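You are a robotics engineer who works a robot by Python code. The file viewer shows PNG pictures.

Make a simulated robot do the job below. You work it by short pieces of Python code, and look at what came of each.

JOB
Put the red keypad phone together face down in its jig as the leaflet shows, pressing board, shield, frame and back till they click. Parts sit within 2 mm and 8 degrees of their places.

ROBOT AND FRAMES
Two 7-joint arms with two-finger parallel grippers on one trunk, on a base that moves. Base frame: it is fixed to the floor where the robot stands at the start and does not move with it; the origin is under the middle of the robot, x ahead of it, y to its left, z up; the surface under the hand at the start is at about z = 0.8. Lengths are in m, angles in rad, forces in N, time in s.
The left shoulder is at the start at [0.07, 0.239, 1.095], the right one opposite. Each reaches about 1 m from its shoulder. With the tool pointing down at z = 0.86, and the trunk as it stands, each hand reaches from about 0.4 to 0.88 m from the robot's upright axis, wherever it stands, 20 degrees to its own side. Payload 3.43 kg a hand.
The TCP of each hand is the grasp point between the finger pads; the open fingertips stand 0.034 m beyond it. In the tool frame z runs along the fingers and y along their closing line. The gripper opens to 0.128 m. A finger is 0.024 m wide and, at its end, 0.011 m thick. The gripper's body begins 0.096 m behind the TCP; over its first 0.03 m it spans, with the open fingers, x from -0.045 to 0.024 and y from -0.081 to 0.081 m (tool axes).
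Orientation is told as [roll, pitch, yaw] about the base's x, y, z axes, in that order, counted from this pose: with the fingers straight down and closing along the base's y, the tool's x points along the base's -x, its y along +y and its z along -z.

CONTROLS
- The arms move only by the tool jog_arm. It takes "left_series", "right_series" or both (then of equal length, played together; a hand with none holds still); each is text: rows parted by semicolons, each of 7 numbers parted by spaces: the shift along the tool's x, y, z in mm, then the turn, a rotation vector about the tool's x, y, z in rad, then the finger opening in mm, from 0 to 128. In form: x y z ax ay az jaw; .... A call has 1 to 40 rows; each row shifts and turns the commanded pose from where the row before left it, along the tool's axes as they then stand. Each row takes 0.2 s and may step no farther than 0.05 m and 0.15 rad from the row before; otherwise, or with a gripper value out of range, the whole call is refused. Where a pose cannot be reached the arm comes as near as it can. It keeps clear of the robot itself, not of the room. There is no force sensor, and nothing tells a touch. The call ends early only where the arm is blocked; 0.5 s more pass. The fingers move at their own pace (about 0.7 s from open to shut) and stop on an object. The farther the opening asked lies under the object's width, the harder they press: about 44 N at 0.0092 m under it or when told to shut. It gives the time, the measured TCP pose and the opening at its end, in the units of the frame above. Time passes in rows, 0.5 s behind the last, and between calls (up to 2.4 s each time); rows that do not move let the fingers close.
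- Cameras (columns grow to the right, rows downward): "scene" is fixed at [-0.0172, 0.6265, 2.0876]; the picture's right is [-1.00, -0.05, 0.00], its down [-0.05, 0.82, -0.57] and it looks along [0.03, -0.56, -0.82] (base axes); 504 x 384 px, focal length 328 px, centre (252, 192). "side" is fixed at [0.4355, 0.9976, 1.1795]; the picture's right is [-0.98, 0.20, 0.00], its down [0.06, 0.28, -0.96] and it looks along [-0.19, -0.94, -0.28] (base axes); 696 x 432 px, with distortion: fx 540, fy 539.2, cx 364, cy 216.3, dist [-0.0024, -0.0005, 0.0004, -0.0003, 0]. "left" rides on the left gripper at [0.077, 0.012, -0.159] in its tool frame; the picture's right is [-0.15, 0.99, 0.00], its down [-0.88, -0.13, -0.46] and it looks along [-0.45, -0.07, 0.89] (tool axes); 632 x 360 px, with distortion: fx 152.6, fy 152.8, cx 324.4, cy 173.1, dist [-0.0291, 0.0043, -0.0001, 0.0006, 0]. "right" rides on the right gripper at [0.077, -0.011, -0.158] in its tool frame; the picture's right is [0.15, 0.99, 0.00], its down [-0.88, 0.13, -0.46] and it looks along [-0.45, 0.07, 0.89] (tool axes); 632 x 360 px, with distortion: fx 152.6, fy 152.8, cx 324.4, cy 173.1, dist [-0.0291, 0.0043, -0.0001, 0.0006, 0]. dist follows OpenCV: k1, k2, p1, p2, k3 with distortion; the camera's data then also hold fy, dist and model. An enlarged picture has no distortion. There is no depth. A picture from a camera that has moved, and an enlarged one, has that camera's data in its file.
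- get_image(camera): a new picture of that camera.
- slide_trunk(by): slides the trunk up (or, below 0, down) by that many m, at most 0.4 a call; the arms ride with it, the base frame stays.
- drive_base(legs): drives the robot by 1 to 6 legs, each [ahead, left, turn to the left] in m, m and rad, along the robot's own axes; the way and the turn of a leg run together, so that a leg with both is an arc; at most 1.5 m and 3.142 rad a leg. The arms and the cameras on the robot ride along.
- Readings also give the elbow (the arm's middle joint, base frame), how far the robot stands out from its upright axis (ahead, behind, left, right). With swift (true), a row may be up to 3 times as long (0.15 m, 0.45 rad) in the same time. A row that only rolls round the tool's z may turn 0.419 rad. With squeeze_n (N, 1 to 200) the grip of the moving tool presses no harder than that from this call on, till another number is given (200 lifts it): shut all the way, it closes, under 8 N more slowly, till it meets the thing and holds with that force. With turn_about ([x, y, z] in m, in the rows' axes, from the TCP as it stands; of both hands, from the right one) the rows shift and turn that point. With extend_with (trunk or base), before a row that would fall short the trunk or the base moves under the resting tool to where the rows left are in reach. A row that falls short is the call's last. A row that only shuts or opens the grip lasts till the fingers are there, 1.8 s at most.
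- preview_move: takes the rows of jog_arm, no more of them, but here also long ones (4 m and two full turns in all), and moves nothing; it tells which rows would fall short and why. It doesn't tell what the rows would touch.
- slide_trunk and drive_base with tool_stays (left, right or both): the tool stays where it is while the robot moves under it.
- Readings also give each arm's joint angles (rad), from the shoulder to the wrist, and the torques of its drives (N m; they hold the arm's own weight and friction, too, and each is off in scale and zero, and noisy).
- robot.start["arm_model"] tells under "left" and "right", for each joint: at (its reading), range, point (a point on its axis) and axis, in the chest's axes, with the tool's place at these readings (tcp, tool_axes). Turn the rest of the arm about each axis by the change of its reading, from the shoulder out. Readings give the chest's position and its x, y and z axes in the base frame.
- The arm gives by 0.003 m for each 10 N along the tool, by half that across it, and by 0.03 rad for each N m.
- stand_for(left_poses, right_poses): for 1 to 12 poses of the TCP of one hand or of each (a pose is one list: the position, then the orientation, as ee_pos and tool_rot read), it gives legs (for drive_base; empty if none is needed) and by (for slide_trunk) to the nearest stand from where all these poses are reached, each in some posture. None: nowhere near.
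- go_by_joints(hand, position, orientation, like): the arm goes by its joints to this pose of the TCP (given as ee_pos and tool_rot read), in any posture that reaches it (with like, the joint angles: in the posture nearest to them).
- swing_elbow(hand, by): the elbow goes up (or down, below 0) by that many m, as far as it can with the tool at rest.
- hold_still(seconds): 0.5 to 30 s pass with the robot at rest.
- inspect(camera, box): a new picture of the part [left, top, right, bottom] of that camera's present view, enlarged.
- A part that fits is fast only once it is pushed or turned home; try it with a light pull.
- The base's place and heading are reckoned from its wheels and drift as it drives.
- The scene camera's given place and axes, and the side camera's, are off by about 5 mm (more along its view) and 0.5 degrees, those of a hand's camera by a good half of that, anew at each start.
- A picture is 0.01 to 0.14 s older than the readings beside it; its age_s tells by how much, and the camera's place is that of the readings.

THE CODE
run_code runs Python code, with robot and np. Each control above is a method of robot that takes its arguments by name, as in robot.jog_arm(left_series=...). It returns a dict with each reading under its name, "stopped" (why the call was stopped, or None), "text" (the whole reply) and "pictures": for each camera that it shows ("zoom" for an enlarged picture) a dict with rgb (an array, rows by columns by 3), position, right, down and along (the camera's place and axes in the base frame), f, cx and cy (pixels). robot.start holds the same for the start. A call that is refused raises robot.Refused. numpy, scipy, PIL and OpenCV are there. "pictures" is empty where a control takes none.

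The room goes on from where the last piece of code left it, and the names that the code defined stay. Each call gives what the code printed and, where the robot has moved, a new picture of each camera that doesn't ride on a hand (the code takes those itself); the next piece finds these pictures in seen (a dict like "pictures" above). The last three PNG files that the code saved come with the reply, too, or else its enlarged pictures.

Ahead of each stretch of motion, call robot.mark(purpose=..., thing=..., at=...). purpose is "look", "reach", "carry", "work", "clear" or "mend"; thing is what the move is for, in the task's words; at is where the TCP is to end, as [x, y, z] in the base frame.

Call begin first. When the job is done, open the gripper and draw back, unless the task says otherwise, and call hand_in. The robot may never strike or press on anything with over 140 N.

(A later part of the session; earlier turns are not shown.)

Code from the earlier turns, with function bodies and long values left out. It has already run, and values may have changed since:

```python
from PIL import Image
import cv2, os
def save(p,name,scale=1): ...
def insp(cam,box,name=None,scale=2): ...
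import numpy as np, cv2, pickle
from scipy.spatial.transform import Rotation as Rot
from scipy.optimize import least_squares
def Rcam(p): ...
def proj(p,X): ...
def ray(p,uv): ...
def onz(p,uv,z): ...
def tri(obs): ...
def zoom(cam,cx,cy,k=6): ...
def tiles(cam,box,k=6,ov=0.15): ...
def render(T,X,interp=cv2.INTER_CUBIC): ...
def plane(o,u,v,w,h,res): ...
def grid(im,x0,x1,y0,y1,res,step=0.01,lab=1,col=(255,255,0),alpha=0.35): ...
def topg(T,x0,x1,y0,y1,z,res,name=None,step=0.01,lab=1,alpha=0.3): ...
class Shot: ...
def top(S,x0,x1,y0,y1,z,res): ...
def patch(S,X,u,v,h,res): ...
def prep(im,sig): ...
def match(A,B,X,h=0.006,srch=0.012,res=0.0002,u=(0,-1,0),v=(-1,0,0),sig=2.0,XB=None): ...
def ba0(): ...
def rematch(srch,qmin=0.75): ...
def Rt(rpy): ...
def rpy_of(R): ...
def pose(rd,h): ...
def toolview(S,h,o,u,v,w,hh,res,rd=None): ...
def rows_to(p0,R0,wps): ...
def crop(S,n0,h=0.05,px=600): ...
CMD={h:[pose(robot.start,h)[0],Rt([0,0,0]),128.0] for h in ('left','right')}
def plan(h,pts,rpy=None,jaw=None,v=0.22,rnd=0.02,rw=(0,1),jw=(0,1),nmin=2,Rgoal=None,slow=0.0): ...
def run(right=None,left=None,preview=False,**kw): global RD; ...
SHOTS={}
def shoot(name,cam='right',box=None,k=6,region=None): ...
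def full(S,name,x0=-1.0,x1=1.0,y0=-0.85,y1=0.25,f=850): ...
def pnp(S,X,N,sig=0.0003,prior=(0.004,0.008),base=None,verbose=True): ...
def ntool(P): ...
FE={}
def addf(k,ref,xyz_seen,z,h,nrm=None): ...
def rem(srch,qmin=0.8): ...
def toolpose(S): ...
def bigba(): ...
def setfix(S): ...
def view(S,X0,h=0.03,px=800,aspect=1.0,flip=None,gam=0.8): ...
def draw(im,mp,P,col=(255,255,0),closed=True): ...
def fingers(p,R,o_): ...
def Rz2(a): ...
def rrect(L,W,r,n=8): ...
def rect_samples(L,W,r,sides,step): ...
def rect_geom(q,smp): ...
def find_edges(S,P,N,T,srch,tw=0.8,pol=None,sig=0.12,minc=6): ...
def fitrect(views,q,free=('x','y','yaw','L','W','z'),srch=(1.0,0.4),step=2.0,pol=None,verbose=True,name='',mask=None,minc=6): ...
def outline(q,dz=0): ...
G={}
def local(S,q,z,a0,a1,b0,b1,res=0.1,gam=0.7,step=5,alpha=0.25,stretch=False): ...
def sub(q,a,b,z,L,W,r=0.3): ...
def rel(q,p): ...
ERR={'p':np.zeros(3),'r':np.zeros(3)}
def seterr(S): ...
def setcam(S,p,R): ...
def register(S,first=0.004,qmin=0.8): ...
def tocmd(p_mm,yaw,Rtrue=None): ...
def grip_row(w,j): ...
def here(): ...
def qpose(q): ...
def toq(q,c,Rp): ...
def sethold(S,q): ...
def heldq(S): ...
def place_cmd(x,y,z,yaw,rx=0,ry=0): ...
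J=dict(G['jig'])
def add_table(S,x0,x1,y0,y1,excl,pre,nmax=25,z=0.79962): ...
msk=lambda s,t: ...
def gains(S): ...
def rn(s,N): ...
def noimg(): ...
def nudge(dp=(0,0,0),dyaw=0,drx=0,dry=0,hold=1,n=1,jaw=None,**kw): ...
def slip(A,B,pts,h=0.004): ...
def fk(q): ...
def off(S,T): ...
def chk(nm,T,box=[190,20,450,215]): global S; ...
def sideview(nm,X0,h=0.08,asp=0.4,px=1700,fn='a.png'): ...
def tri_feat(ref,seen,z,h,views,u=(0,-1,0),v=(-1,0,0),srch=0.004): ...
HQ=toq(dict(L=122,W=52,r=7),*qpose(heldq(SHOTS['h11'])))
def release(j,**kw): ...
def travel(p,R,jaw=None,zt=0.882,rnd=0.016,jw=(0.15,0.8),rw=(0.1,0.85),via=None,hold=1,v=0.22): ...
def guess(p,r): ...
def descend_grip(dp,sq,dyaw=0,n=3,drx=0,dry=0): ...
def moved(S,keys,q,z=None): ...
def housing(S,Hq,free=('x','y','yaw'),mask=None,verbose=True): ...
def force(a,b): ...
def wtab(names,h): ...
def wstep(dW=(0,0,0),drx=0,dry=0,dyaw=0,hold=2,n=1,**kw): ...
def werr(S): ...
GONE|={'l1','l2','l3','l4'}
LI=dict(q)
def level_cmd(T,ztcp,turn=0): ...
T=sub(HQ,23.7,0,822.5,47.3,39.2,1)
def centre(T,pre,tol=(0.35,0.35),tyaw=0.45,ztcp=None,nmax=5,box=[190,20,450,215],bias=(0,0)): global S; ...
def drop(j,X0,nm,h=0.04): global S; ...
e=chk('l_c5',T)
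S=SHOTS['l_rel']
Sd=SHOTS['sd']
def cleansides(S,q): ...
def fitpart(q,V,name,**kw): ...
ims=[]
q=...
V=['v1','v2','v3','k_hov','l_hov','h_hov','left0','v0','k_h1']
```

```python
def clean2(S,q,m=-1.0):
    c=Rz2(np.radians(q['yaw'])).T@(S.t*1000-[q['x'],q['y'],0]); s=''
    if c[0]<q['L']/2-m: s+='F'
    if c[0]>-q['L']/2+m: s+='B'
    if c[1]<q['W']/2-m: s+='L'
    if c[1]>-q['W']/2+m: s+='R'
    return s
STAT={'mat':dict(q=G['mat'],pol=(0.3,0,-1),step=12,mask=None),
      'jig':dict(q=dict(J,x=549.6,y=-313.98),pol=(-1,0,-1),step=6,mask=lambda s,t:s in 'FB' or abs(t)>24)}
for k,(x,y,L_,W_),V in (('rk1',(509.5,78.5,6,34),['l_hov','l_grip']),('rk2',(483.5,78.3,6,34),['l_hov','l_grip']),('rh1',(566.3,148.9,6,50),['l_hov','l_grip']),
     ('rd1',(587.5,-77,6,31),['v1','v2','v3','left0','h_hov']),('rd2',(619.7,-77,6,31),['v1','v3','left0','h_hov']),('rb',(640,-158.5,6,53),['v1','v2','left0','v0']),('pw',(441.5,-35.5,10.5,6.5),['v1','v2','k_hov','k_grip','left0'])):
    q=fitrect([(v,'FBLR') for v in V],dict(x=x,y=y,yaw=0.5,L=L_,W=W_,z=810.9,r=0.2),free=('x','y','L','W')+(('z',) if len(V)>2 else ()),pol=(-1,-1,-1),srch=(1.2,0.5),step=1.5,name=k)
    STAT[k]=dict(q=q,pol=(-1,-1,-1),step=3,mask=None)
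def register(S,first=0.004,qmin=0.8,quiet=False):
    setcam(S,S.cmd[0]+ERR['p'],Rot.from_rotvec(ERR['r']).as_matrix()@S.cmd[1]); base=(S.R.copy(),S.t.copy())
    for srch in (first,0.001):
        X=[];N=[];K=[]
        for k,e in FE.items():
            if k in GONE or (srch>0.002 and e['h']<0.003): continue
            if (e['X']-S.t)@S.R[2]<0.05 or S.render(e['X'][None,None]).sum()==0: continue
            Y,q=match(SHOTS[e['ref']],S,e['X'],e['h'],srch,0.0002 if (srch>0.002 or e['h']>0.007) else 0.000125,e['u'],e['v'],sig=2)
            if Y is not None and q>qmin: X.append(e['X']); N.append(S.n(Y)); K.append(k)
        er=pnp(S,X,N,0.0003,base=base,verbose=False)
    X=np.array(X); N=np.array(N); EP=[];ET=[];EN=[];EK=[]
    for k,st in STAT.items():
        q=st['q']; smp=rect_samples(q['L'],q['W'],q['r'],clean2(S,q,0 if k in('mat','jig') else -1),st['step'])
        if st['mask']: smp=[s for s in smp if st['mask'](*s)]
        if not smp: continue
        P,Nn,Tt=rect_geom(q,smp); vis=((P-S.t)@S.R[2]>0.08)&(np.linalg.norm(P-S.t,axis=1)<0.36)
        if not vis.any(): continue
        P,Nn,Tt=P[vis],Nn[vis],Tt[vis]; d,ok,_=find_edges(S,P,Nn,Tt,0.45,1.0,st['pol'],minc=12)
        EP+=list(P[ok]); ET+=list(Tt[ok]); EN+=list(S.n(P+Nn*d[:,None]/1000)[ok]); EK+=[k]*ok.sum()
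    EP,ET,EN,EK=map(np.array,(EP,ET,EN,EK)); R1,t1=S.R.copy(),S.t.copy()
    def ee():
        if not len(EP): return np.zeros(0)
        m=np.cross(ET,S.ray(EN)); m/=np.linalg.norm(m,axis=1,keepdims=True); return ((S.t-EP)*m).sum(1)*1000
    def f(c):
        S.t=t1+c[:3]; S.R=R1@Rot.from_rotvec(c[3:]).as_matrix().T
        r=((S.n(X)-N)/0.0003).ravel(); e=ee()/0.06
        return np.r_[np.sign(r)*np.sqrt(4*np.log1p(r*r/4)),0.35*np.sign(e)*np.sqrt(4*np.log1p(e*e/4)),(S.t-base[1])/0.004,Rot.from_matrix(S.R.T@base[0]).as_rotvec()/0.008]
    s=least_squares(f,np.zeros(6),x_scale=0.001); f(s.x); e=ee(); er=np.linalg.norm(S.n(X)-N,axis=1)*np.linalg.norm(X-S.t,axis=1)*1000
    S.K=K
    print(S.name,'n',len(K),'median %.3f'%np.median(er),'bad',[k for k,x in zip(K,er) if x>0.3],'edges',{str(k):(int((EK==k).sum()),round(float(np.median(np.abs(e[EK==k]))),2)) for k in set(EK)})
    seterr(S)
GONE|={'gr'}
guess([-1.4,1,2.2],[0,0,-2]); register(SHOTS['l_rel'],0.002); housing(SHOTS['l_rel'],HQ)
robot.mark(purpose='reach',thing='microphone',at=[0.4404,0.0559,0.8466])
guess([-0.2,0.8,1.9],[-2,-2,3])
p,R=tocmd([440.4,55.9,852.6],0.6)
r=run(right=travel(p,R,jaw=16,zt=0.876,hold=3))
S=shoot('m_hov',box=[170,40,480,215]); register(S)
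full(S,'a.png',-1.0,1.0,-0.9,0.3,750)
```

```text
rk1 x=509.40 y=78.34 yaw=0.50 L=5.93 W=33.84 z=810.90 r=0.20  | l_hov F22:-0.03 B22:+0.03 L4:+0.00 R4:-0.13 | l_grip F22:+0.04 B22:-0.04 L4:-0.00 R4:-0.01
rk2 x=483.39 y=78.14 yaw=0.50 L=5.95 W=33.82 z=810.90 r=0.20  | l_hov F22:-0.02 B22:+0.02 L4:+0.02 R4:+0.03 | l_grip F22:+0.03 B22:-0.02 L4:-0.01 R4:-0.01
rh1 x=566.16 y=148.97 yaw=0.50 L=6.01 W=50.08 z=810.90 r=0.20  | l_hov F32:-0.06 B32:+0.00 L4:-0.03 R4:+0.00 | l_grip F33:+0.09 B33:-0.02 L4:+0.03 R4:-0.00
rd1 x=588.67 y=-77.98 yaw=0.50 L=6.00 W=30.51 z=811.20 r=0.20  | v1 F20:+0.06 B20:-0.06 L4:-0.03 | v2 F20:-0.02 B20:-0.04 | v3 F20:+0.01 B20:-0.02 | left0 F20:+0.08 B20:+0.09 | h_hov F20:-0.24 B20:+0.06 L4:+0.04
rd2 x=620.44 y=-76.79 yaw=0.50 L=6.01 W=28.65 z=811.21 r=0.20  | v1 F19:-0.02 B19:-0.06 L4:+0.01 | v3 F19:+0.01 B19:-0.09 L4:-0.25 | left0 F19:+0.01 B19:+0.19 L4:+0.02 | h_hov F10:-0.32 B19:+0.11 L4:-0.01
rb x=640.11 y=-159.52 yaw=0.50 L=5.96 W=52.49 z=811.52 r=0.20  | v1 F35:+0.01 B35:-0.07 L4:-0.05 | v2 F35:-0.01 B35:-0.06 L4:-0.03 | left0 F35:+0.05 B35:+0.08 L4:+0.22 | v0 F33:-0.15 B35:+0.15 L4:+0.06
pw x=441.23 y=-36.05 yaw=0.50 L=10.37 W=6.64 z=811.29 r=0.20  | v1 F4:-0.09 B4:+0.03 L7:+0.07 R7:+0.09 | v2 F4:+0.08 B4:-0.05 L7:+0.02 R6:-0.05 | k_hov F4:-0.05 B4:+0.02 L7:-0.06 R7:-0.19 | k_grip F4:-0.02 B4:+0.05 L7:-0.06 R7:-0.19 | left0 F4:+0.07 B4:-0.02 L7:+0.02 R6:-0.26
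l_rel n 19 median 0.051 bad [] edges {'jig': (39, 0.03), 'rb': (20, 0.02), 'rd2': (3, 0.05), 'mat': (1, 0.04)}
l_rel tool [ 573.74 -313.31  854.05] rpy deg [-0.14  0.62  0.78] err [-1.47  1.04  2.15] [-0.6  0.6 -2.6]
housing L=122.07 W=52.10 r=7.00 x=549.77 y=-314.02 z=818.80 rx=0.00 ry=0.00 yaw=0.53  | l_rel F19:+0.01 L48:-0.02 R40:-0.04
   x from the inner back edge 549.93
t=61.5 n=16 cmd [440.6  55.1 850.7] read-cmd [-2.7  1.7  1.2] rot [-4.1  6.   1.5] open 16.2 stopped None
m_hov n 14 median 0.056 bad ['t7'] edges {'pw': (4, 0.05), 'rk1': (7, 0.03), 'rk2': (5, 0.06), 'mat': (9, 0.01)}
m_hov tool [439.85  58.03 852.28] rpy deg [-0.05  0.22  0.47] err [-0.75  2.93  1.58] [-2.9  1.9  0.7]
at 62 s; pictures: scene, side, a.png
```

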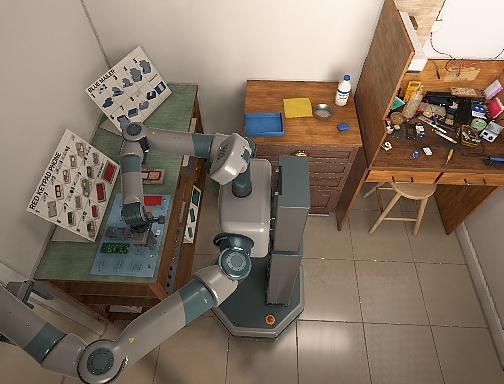

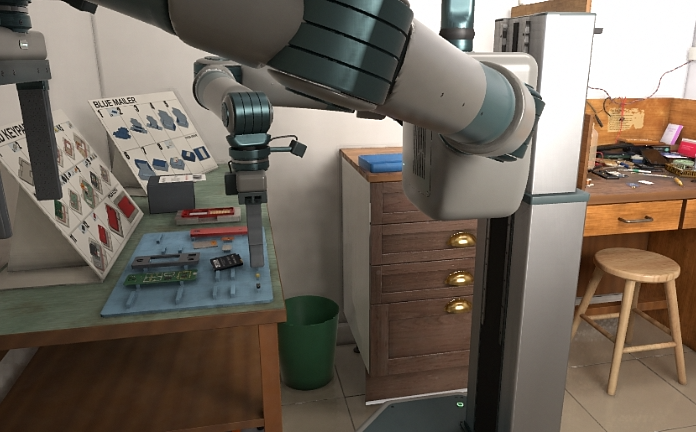

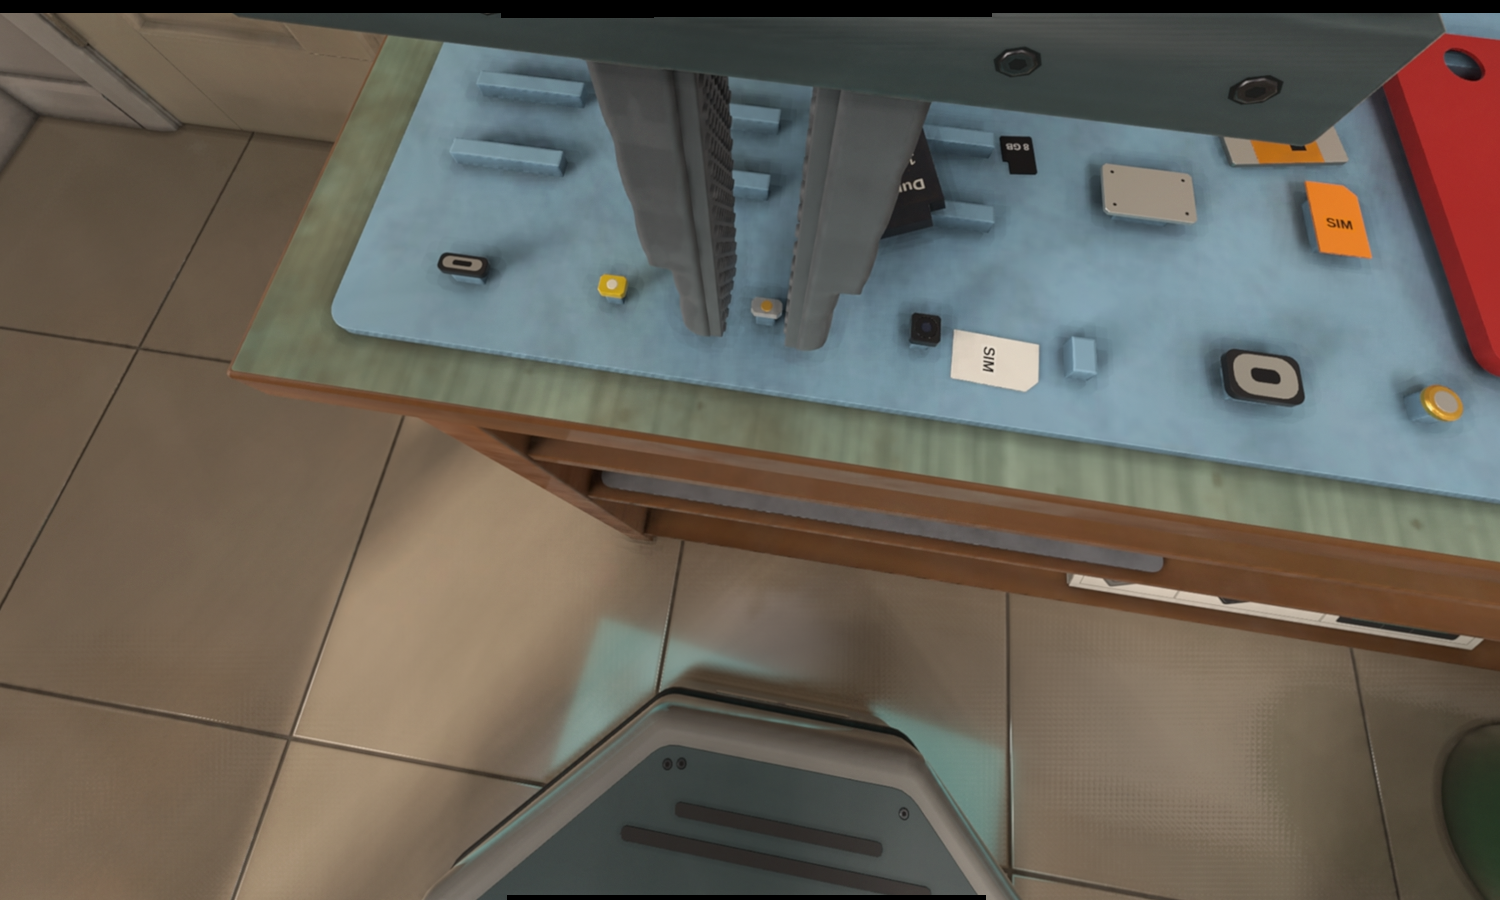

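```python
def tip(S,depth=32.5):
    p,R=toolpose(S); return (p+R[:,2]*depth/1000)*1000,p[2]*1000
def approach(q,ztcp,pre,toly=0.6,tolx=1.5,box=[170,40,480,215],nmax=3,yaw=None,tolz=0.55,gain=0.85):
    """come down beside the part; True once the fingers are centred on it"""
    global S
    for i in range(nmax+1):
        c,z=tip(S); R=toolpose(S)[1]; d=np.array([q['x']-c[0],q['y']-c[1],0]); dt=R.T@d; dz=ztcp-z
        dyaw=0 if yaw is None else (yaw-np.degrees(rpy_of(R))[2]+180)%360-180
        print('   to go (tool x,y)',np.round(dt[:2],2),'z %.2f yaw %.2f'%(dz,dyaw))
        if abs(dt[1])<=toly and abs(dt[0])<=tolx and abs(dz)<=tolz: return True
        if i==nmax: return False
        dt=dt*np.array([abs(dt[0])>0.7,abs(dt[1])>0.4,0])*gain; d=R@dt
        n=3 if abs(dz)>3 else 1; p,Rc,j=CMD['right']; w=[]
        for a in (0.5-0.5*np.cos(np.pi*np.arange(1,n+1)/n)):
            b=min(1,a*2); w.append((p+np.array([d[0]*b,d[1]*b,(dz if abs(dz)>tolz else 0)*a])/1000,Rz2(np.radians(dyaw*b if abs(dyaw)>0.5 else 0))@Rc,j))
        run(right=w+[w[-1]]*3); S=shoot(f'{pre}{i}',box=box); register(S,0.003)
def shut(sq): return run(right=[(CMD['right'][0],CMD['right'][1],0)],squeeze_n=sq)
def closeup(S,q,h=0.016,fn='a.png',side=True):
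    X0=np.array([q['x'],q['y'],q['z']])/1000
    im,mp,inv=view(S,X0,h,800,0.8); draw(im,mp,outline(q))
    if side:
        Sd,im2,mp2,_=sideview('sd',X0,h*1.5,0.8,800,'_s.png'); os.remove('_s.png'); draw(im2,mp2,outline(q)); im=np.hstack([im,im2])
    Image.fromarray(im).save(fn)
G['mic']['yaw']=0.5; G['tor']['yaw']=0.5; G['ear']['yaw']=0.5
if approach(G['mic'],846.6,'m_a'):
    shut(4); GONE|={'mic'}
    S=shoot('m_grip',box=[170,40,480,215]); register(S,0.002)
    q=moved(S,['mic'],G['mic']); sethold(S,q); closeup(S,q)
```

```text
to go (tool x,y) [-0.64 -2.1 ] z -5.68 yaw 0.00
t=62.8 n=6 cmd [440.61  53.32 845.02] read-cmd [-1.31  0.58  1.38] rot [-4.1  6.   1.5] open 16.2 stopped None
m_a0 n 14 median 0.047 bad ['t7'] edges {'pw': (5, 0.11), 'rk1': (5, 0.03), 'rk2': (4, 0.03), 'mat': (9, 0.02)}
m_a0 tool [440.    54.34 846.95] rpy deg [-0.06  0.23  0.48] err [-0.62  1.02  1.94] [-3.2  2.   0.9]
   to go (tool x,y) [-0.53  1.61] z -0.35 yaw 0.00
t=63.7 n=4 cmd [440.6   54.69 845.02] read-cmd [0.5  1.11 1.98] rot [-4.1  6.  -0.5] open 16.2 stopped None
m_a1 n 15 median 0.055 bad ['t7'] edges {'pw': (4, 0.08), 'rk1': (5, 0.01), 'rk2': (4, 0.05), 'mat': (9, 0.01)}
m_a1 tool [440.96  56.07 847.07] rpy deg [-0.05  0.23  0.46] err [0.36 1.38 2.05] [-2.9  2.   0.5]
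   to go (tool x,y) [ 0.44 -0.12] z -0.47 yaw 0.00
t=64.5 n=1 cmd [440.6   54.69 845.02] read-cmd [0.4  0.91 2.08] rot [-7.  -2.   1.5] open 8.6 stopped None
m_grip n 15 median 0.058 bad ['t7'] edges {'pw': (5, 0.13), 'rk1': (3, 0.01), 'rk2': (2, 0.03), 'mat': (9, 0.01)}
m_grip tool [440.7   55.8  847.23] rpy deg [-0.1  -0.13  0.5 ] err [0.1  1.11 2.22] [-3.8 -4.3  1.2]
code42:13: RuntimeWarning: Mean of empty slice.
  A=np.array(A)*1000;B=np.array(B)*1000; a=A-A.mean(0); b=B-B.mean(0)
numpy/_core/_methods.py:144: RuntimeWarning: invalid value encountered in scalar divide
  ret = ret.dtype.type(ret / rcount)
code42:15: RuntimeWarning: Mean of empty slice.
  c=Rz2(th)[:2,:2]@(np.array([q['x'],q['y']])-A.mean(0))+B.mean(0)
moved 0 [nan nan] deg 0.00 scale 1.0000
in hand [nan nan nan] [0.1  0.13 0.  ]
code28:27: RuntimeWarning: invalid value encountered in cast
  return np.clip(out/np.maximum(ws,1e-6)[...,None]+0.5,0,255).astype(np.uint8)
code21:20: RuntimeWarning: invalid value encountered in cast
  cv2.polylines(im,[np.round((mp(P)-0.5)*16).astype(np.int32)],closed,col,1,cv2.LINE_AA,4)
Traceback (most recent call last):
  File "code64", line 23, in closeup
    Sd,im2,mp2,_=sideview('sd',X0,h*1.5,0.8,800,'_s.png'); os.remove('_s.png'); draw(im2,mp2,outline(q)); im=np.hstack([im,im2])
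                 ~~~~~~~~^^^^^^^^^^^^^^^^^^^^^^^^^^^^^^^^
  File "code37", line 6, in sideview
    Sd=shoot(nm,'side',region=[np.array(X0)+[sx*h,0,sz*h*asp] for sx in(-1.05,1.05) for sz in (-1.1,1.1)]); setfix(Sd)
  File "code16", line 8, in shoot
    S=Shot(cam,tiles(cam,box,k),RD,name); S.cmd=[CMD['right'][0].copy(),CMD['right'][1].copy(),CMD['right'][2]]
               ~~~~~^^^^^^^^^^^
  File "code5", line 5, in tiles
    nx=max(1,int(np.ceil((r-l-w)/(w*(1-ov))))+1); ny=max(1,int(np.ceil((b-t-h)/(h*(1-ov))))+1)
             ~~~^^^^^^^^^^^^^^^^^^^^^^^^^^^^^
ValueError: cannot convert float NaN to integer
at 65 s; pictures: scene, side, 786_zoom.png, 787_zoom.png, 788_zoom.png
```

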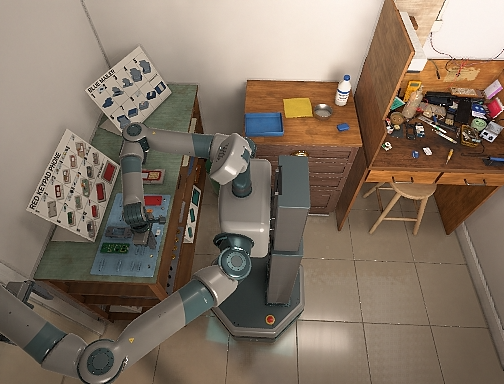

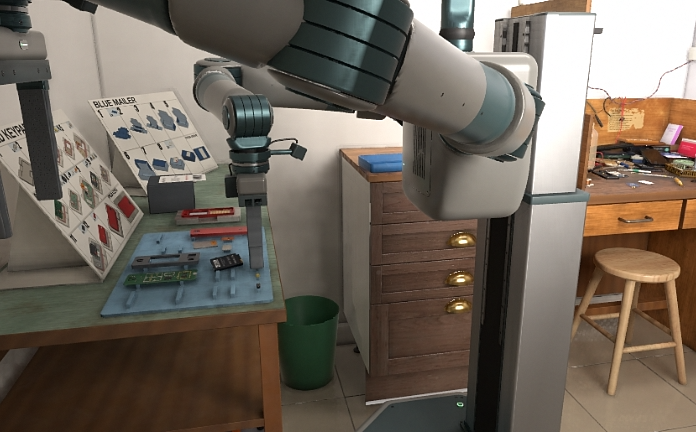

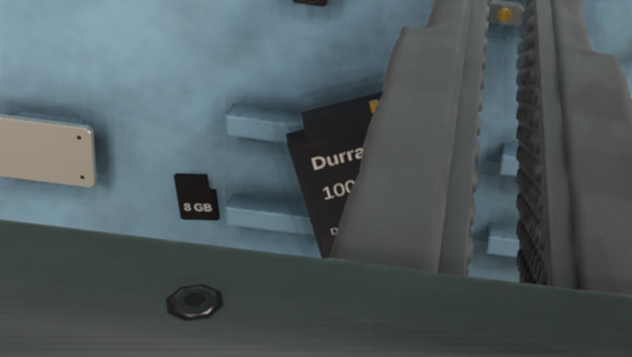

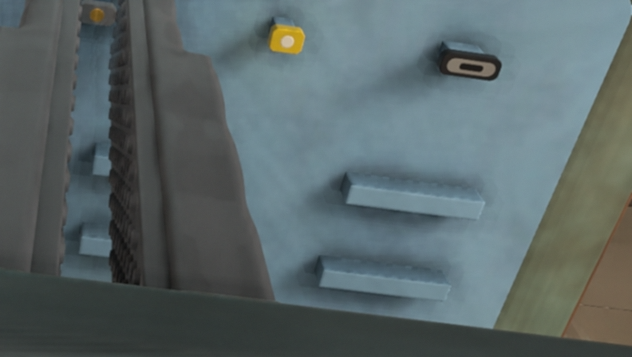

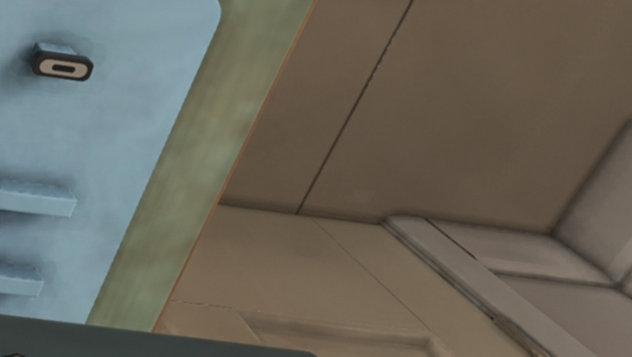

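```python
def blob(S,q,w,r=2.4,z=None,res=0.04,frac=0.5):
    """centroid (mm) of a coloured spot near q; w = colour weights"""
    X0=np.array([q['x'],q['y'],q['z'] if z is None else z])/1000
    for it in range(3):
        im=patch(S,X0,(0,-1,0),(-1,0,0),r/1000,res/1000).astype(float); g=cv2.GaussianBlur(im@np.array(w,float),(0,0),2)
        n=im.shape[0]//2; yy,xx=np.mgrid[-n:n+1,-n:n+1]; m=xx**2+yy**2<=n*n
        lo,hi=np.percentile(g[m],[25,92]); t=np.clip((g-lo)/(hi-lo)-frac+0.5,0,1); t=np.clip((t-0.3)/0.4,0,1)*m
        X0=X0+np.array([-(t*yy).sum(),-(t*xx).sum(),0])/t.sum()*res/1000
    return X0*1000
for nm in ('k_hov','l_hov','m_hov','m_a0','m_a1','m_grip'): print(nm,np.round(blob(SHOTS[nm],G['mic'],(1,0,-1)),2))
S=SHOTS['m_grip']; d=blob(S,G['mic'],(1,0,-1))-blob(SHOTS['m_a1'],G['mic'],(1,0,-1))
q=dict(G['mic'],x=G['mic']['x']+d[0],y=G['mic']['y']+d[1]); sethold(S,q)
ims=[]
for nm in ('m_a1','m_grip'):
    im,mp,inv=view(SHOTS[nm],np.array([q['x'],q['y'],q['z']])/1000,0.014,700,1.0,gam=0.6); draw(im,mp,outline(q)); ims.append(im)
Image.fromarray(np.hstack(ims)).save('a.png')
```

```text
k_hov [440.45  55.82 814.27]
l_hov [440.37  55.74 814.27]
m_hov [440.54  55.86 814.27]
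m_a0 [440.58  55.87 814.27]
m_a1 [440.57  55.83 814.27]
m_grip [440.6   55.7  814.27]
in hand [ 0.36  0.05 32.96] [0.1  0.13 0.  ]
at 65 s; pictures: a.png
```

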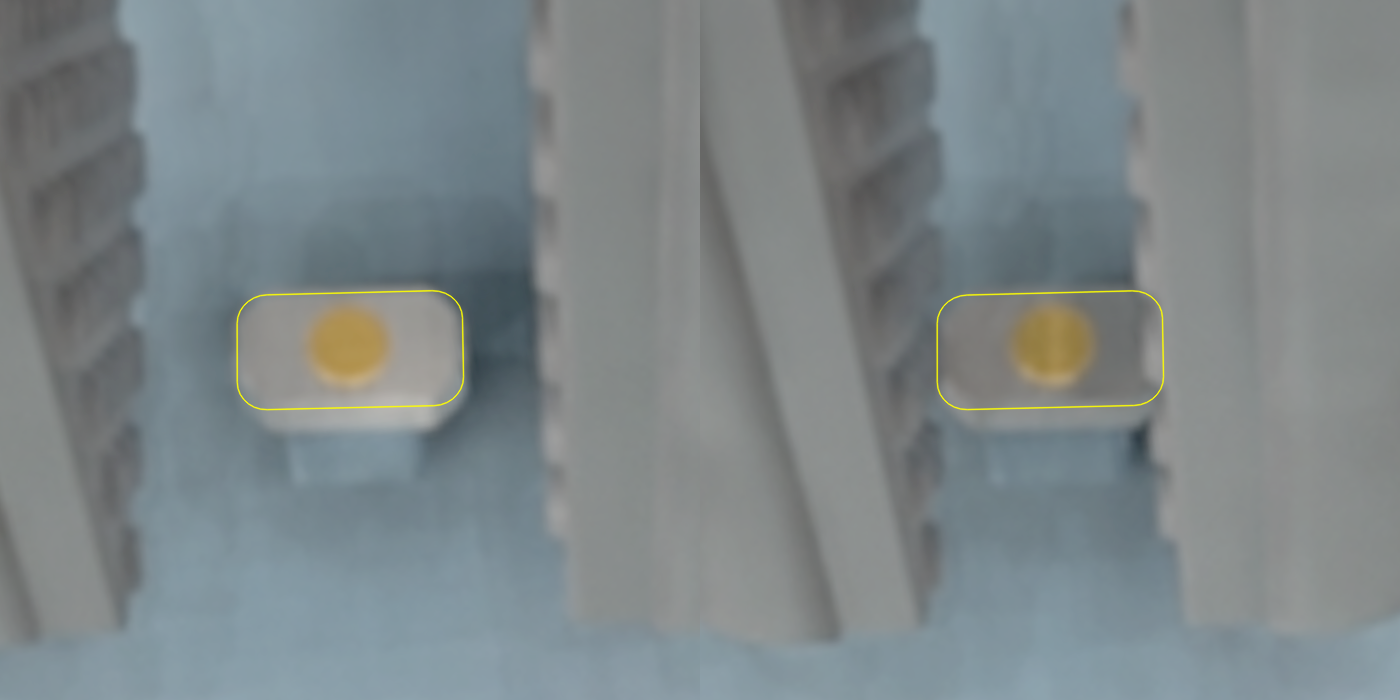

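```python
q=dict(q,x=q['x']+0.07); sethold(SHOTS['m_grip'],q)
ims=[np.hstack([local(SHOTS[nm],HQ,812.9,-62,-48,-4,22,0.04,stretch=True,gam=1,alpha=0.15,step=2) for nm in ('l_rel','l_c5')]),
     np.hstack([local(SHOTS[nm],HQ,812.9,46,60,b0,b0+26,0.04,stretch=True,gam=1,alpha=0.15,step=2) for nm,b0 in (('l_rel',-12),('l_rel',-24))])]
Image.fromarray(np.vstack(ims)).save('a.png')
p5=fitrect([('l_rel','FBLR'),('l_c5','FBLR')],sub(HQ,-55.3,8.9,812.9,5.6,9.5,0.3),free=('x','y','L','W'),pol=(1,0,0),srch=(0.7,0.4),minc=2,name='mic pocket',step=1.0); print(rel(HQ,p5))
p3=fitrect([('l_rel','FLR')],sub(HQ,53.5,0,812.9,6.6,15.6,0.3),free=('x','y','W'),pol=(1,0,0),srch=(0.7,0.4),minc=2,name='ear pocket',step=1.0); print(rel(HQ,p3))
p4=fitrect([('l_rel','FLR')],sub(HQ,53.5,-14.5,812.9,6.6,8.5,0.3),free=('x','y','W'),pol=(1,0,0),srch=(0.7,0.4),minc=2,name='torch pocket',step=1.0); print(rel(HQ,p4))
```

```text
in hand [ 0.29  0.05 32.96] [0.1  0.13 0.  ]
mic pocket x=494.74 y=-305.26 yaw=0.53 z=812.90 L=6.10 W=9.52 r=0.30  | l_rel F9:-0.01 B6:-0.01 L5:-0.06 R5:+0.07 | l_c5 F9:+0.01 B2:+0.02 L5:+0.09 R5:-0.06
[-55.04   9.28  -5.9    0.     6.1    9.52]
ear pocket x=603.92 y=-313.40 yaw=0.53 z=812.90 L=6.60 W=15.58 r=0.30  | l_rel F15:-0.00 L6:+0.00 R6:-0.00
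[54.05  0.13 -5.9   0.    6.6  15.58]
torch pocket x=604.04 y=-327.89 yaw=0.53 z=812.90 L=6.60 W=8.55 r=0.30  | l_rel F6:-0.00 L6:-0.01 R6:+0.01
[ 54.04 -14.36  -5.9    0.     6.6    8.55]
at 65 s; pictures: a.png
```

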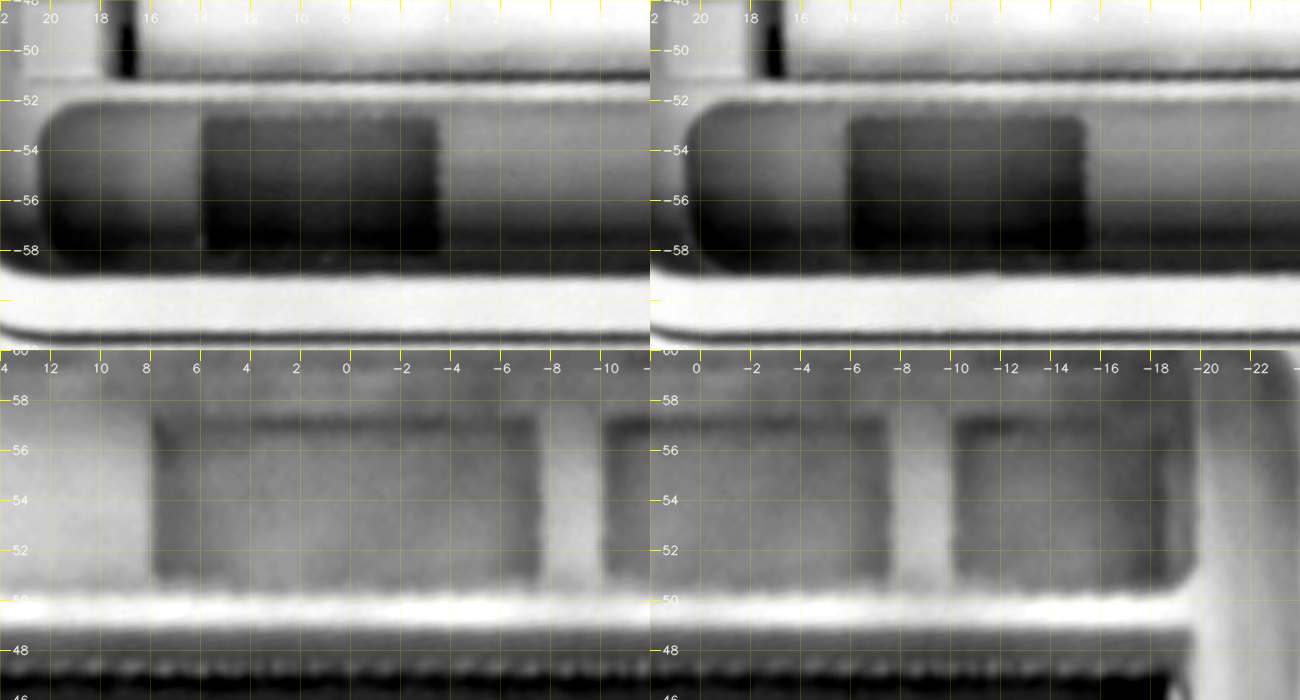

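```python
def wall(S,q,b,a0,a1,z0,z1,res=0.025,stretch=True,step=1):
    R=Rz2(np.radians(q['yaw'])); o_=(R@[a1,b,0]+[q['x'],q['y'],z1])/1000
    im=S.render(plane(o_,-R[:,0],[0,0,-1],(a1-a0)/1000,(z1-z0)/1000,res/1000)).astype(float)
    if stretch: g=im[...,0]; lo,hi=np.percentile(g,[1,99]); im=np.repeat(np.clip((g-lo)/(hi-lo),0,1)[...,None]*255,3,2)
    im=np.ascontiguousarray(im.astype(np.uint8)); ov=im.copy()
    for a in np.arange(np.ceil(a0/step)*step,a1+1e-6,step):
        c=int(round((a1-a)/res)); cv2.line(ov,(c,0),(c,im.shape[0]),(255,255,0),1); cv2.putText(im,f'{a:.0f}',(c-10,12),0,0.38,(0,255,0),1,cv2.LINE_AA)
    for z in np.arange(np.ceil(z0/step)*step,z1+1e-6,step):
        r=int(round((z1-z)/res)); cv2.line(ov,(0,r),(im.shape[1],r),(255,255,0),1); cv2.putText(im,f'{z:.0f}',(2,r+4),0,0.38,(0,255,0),1,cv2.LINE_AA)
    return cv2.addWeighted(ov,0.18,im,0.82,0)
H0=G['hous']
Image.fromarray(np.vstack([np.hstack([wall(SHOTS[nm],H0,-7.8,47,61,810,819),wall(SHOTS[nm],H0,-18.75,47,61,810,819),wall(SHOTS[nm],H0,4.25,-62,-48,810,819)]) for nm in ('side1',)]+
  [np.hstack([wall(SHOTS['side1'],H0,26,-64,-50,808,823,0.025),wall(SHOTS['side1'],H0,26,50,64,808,823,0.025),wall(SHOTS['side1'],H0,-24,-37,-23,808,823,0.025)])])).save('a.png')
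```

```text
at 65 s; pictures: a.png
```

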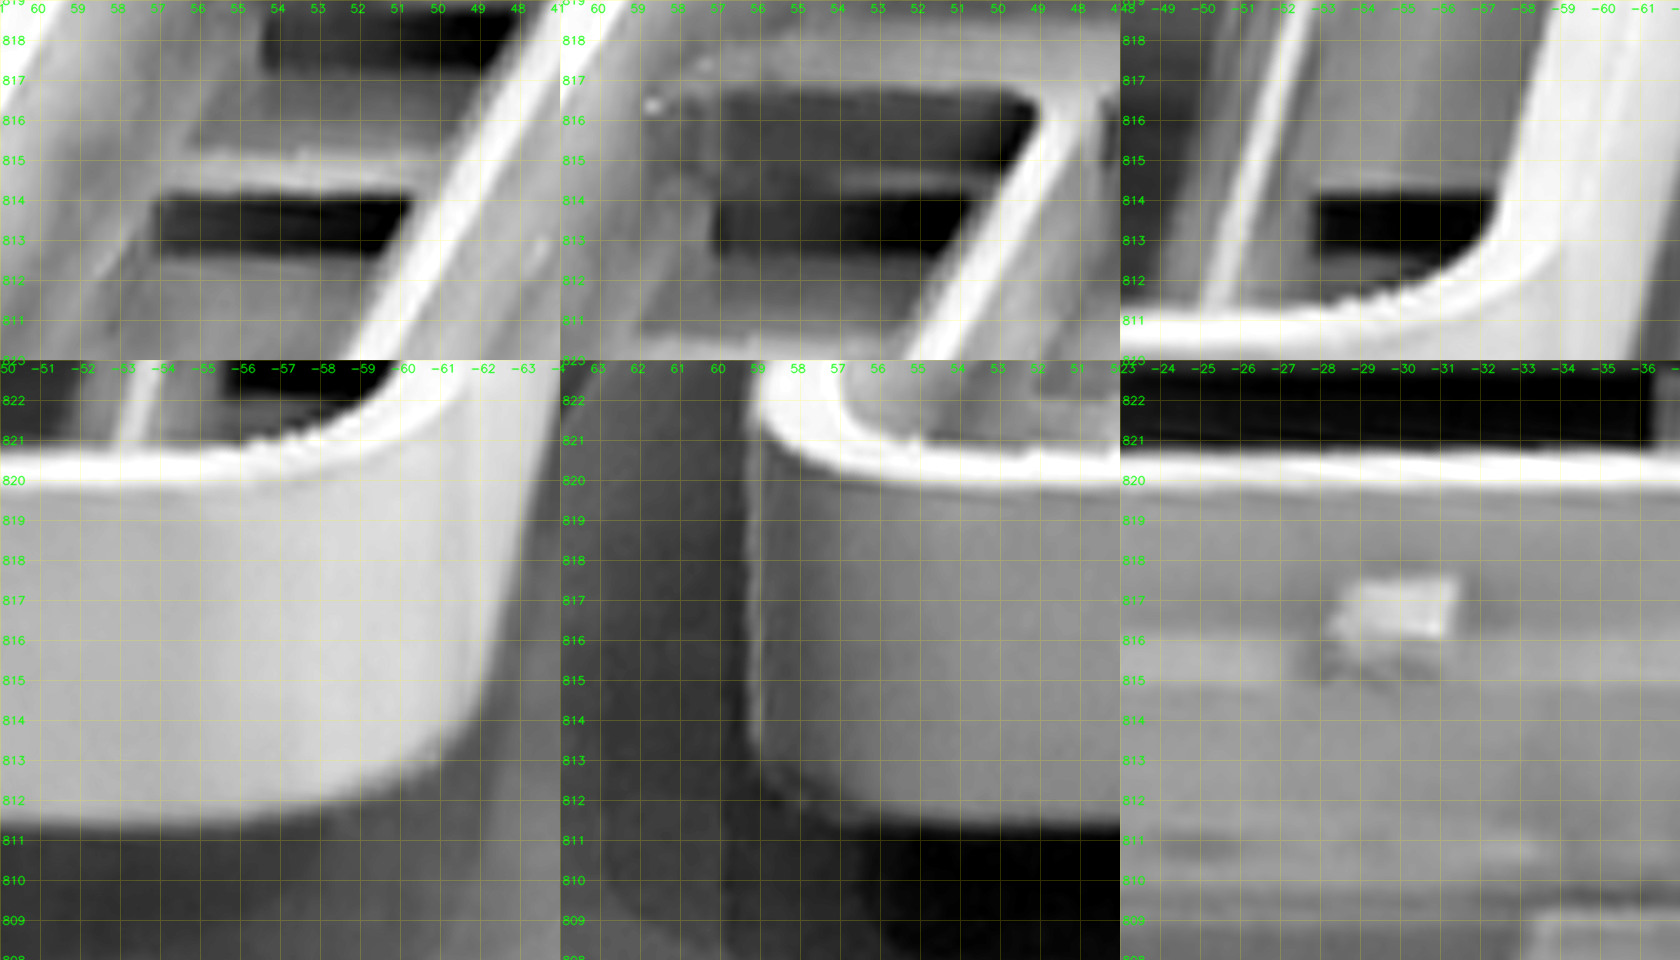

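```python
HQ['z']=818.85
PK={'mic':(-55.45,9.05),'ear':(53.9,0.0),'tor':(53.9,-14.47)}
T=sub(HQ,*PK['mic'],813.1,5.6,9.6)
robot.mark(purpose='carry',thing='microphone',at=[T['x']/1000,T['y']/1000,0.8544])
guess([-1.4,0.9,2.3],[0,0,-2])
p,R=level_cmd(T,854.7)
w=travel(p+[0,0,0.003],R,zt=0.876,hold=1); w+= [(p,R,w[-1][2])]*4
r=run(right=w)
S=shoot('m_h1',box=[190,20,450,215]); register(S)
def rearfit(S,Hq):
    a=fitrect([(S,'LR')],dict(Hq,L=122.07,W=52.1,r=7),free=('y','yaw'),srch=(0.7,0.4),pol=(-1,1,1),name='housing')
    b=fitrect([(S,'B')],dict(a,L=117.9,W=47.9,r=5),free=('x',),srch=(0.7,0.4),pol=(1,0,0),name='  inner B',minc=3)
    return dict(a,x=b['x'],L=122,W=52)
h1=rearfit(S,HQ); e=off(S,T); print(np.round(blob(S,heldq(S),(1,0,-1))-[heldq(S)[k] for k in 'xyz'],2))
im,mp,inv=view(S,[T['x']/1000,T['y']/1000-0.008,0.817],0.032,1300,0.7,gam=0.6); draw(im,mp,outline(h1)); draw(im,mp,outline(heldq(S)),(0,255,255)); draw(im,mp,outline(T),(0,255,0)); Image.fromarray(im).save('a.png')
```

```text
t=68.6 n=18 cmd [ 496.03 -306.44  852.4 ] read-cmd [-0.63  1.64  1.1 ] rot [-3.  -0.  -2.2] open 8.6 stopped None
m_h1 n 27 median 0.072 bad [] edges {'jig': (13, 0.02)}
m_h1 tool [ 494.75 -305.54  854.57] rpy deg [-0.01 -0.03  0.51] err [-1.28  0.9   2.17] [-0.1 -0.6 -2.3]
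housing L=122.07 W=52.10 r=7.00 x=549.87 y=-313.79 z=818.85 rx=0.00 ry=0.00 yaw=0.69  | m_h1 L13:+0.06 R32:+0.00
  inner B L=117.90 W=47.90 r=5.00 x=549.82 y=-313.79 z=818.85 rx=0.00 ry=0.00 yaw=0.69  | m_h1 B14:+0.01
   offset a 0.14 b -0.01 z 821.62 yaw -0.02 tilt 0.10 0.10
[ 0.07 -0.1   0.  ]
at 69 s; pictures: scene, side, a.png
```

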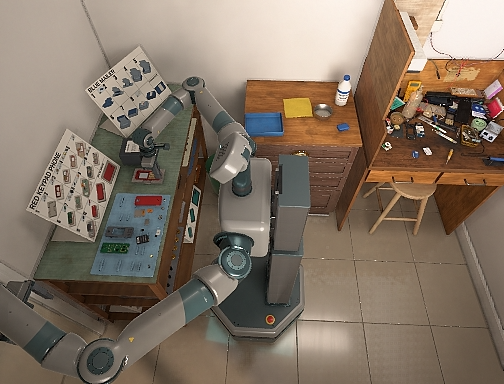

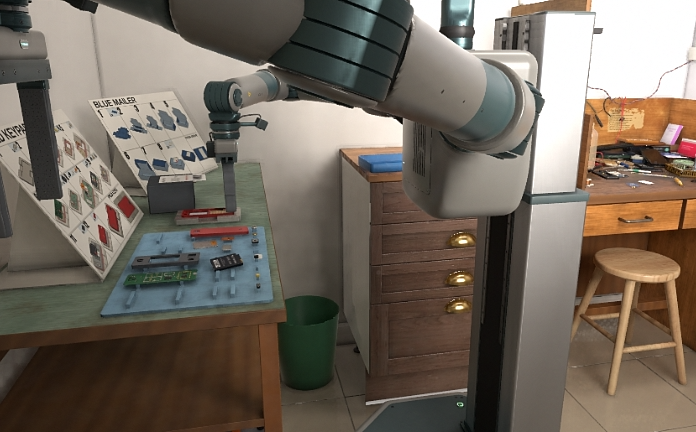

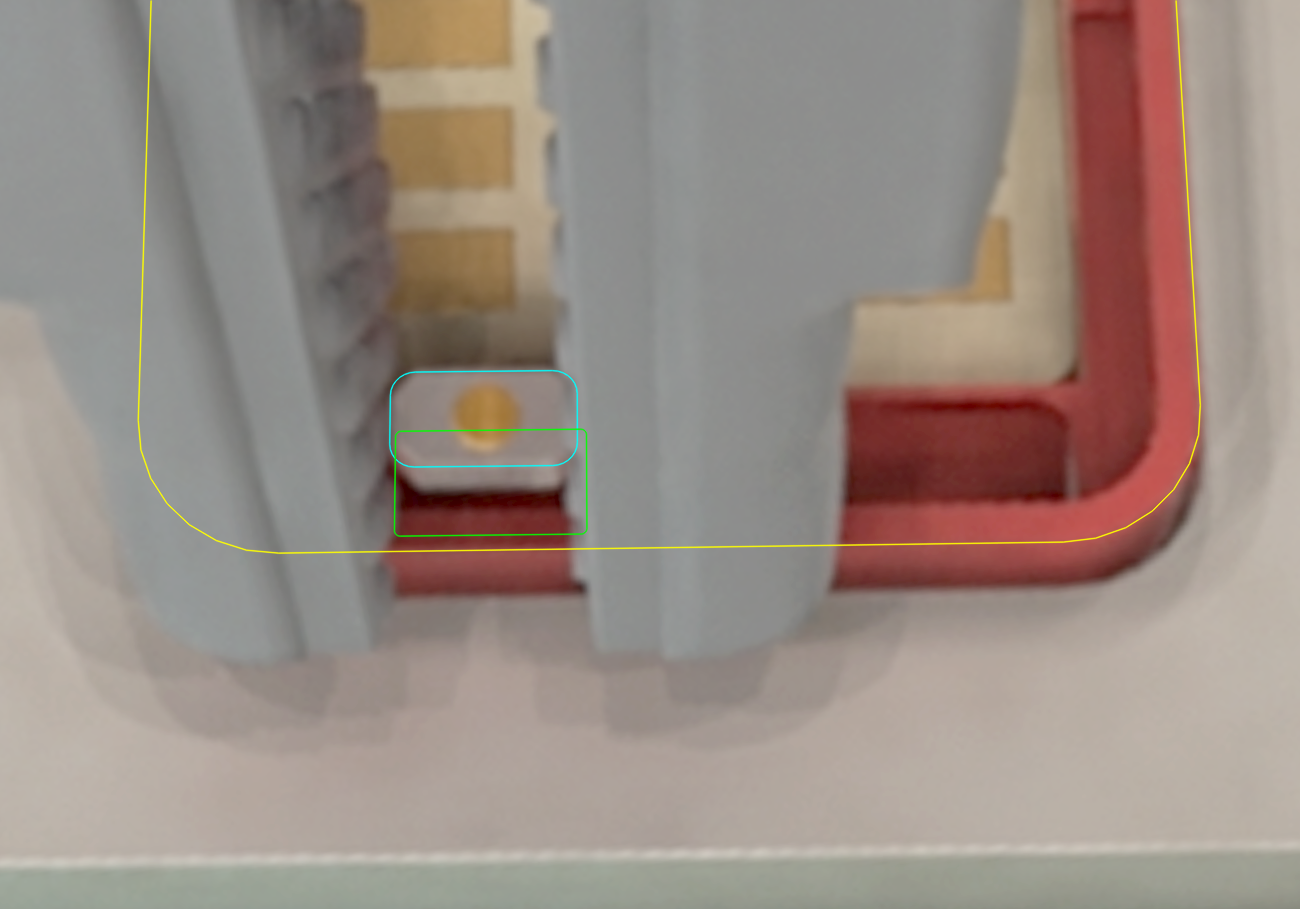

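```python
drop(16,[T['x']/1000,T['y']/1000,0.815],'m_rel',0.022)
print(np.round(blob(S,dict(T,z=814.8),(0,1,-1)),2),T)
```

```text
t=69.2 n=1 cmd [ 496.03 -306.44  852.4 ] read-cmd [-0.93  1.14  2.1 ] rot [-3.   2.  -2.2] open 15.7 stopped None
m_rel n 27 median 0.058 bad [] edges {'jig': (11, 0.02)}
m_rel tool [ 494.66 -304.71  854.73] rpy deg [-0.01  0.01  0.5 ] err [-1.37  1.73  2.33] [-0.2  0.2 -2.4]
[ 494.48 -305.66  814.8 ] {'x': np.float64(494.3386588053728), 'y': np.float64(-305.4933059603908), 'yaw': 0.53, 'z': 813.1, 'L': 5.6, 'W': 9.6, 'r': 0.3}
at 69 s; pictures: scene, side, a.png, b.png
```

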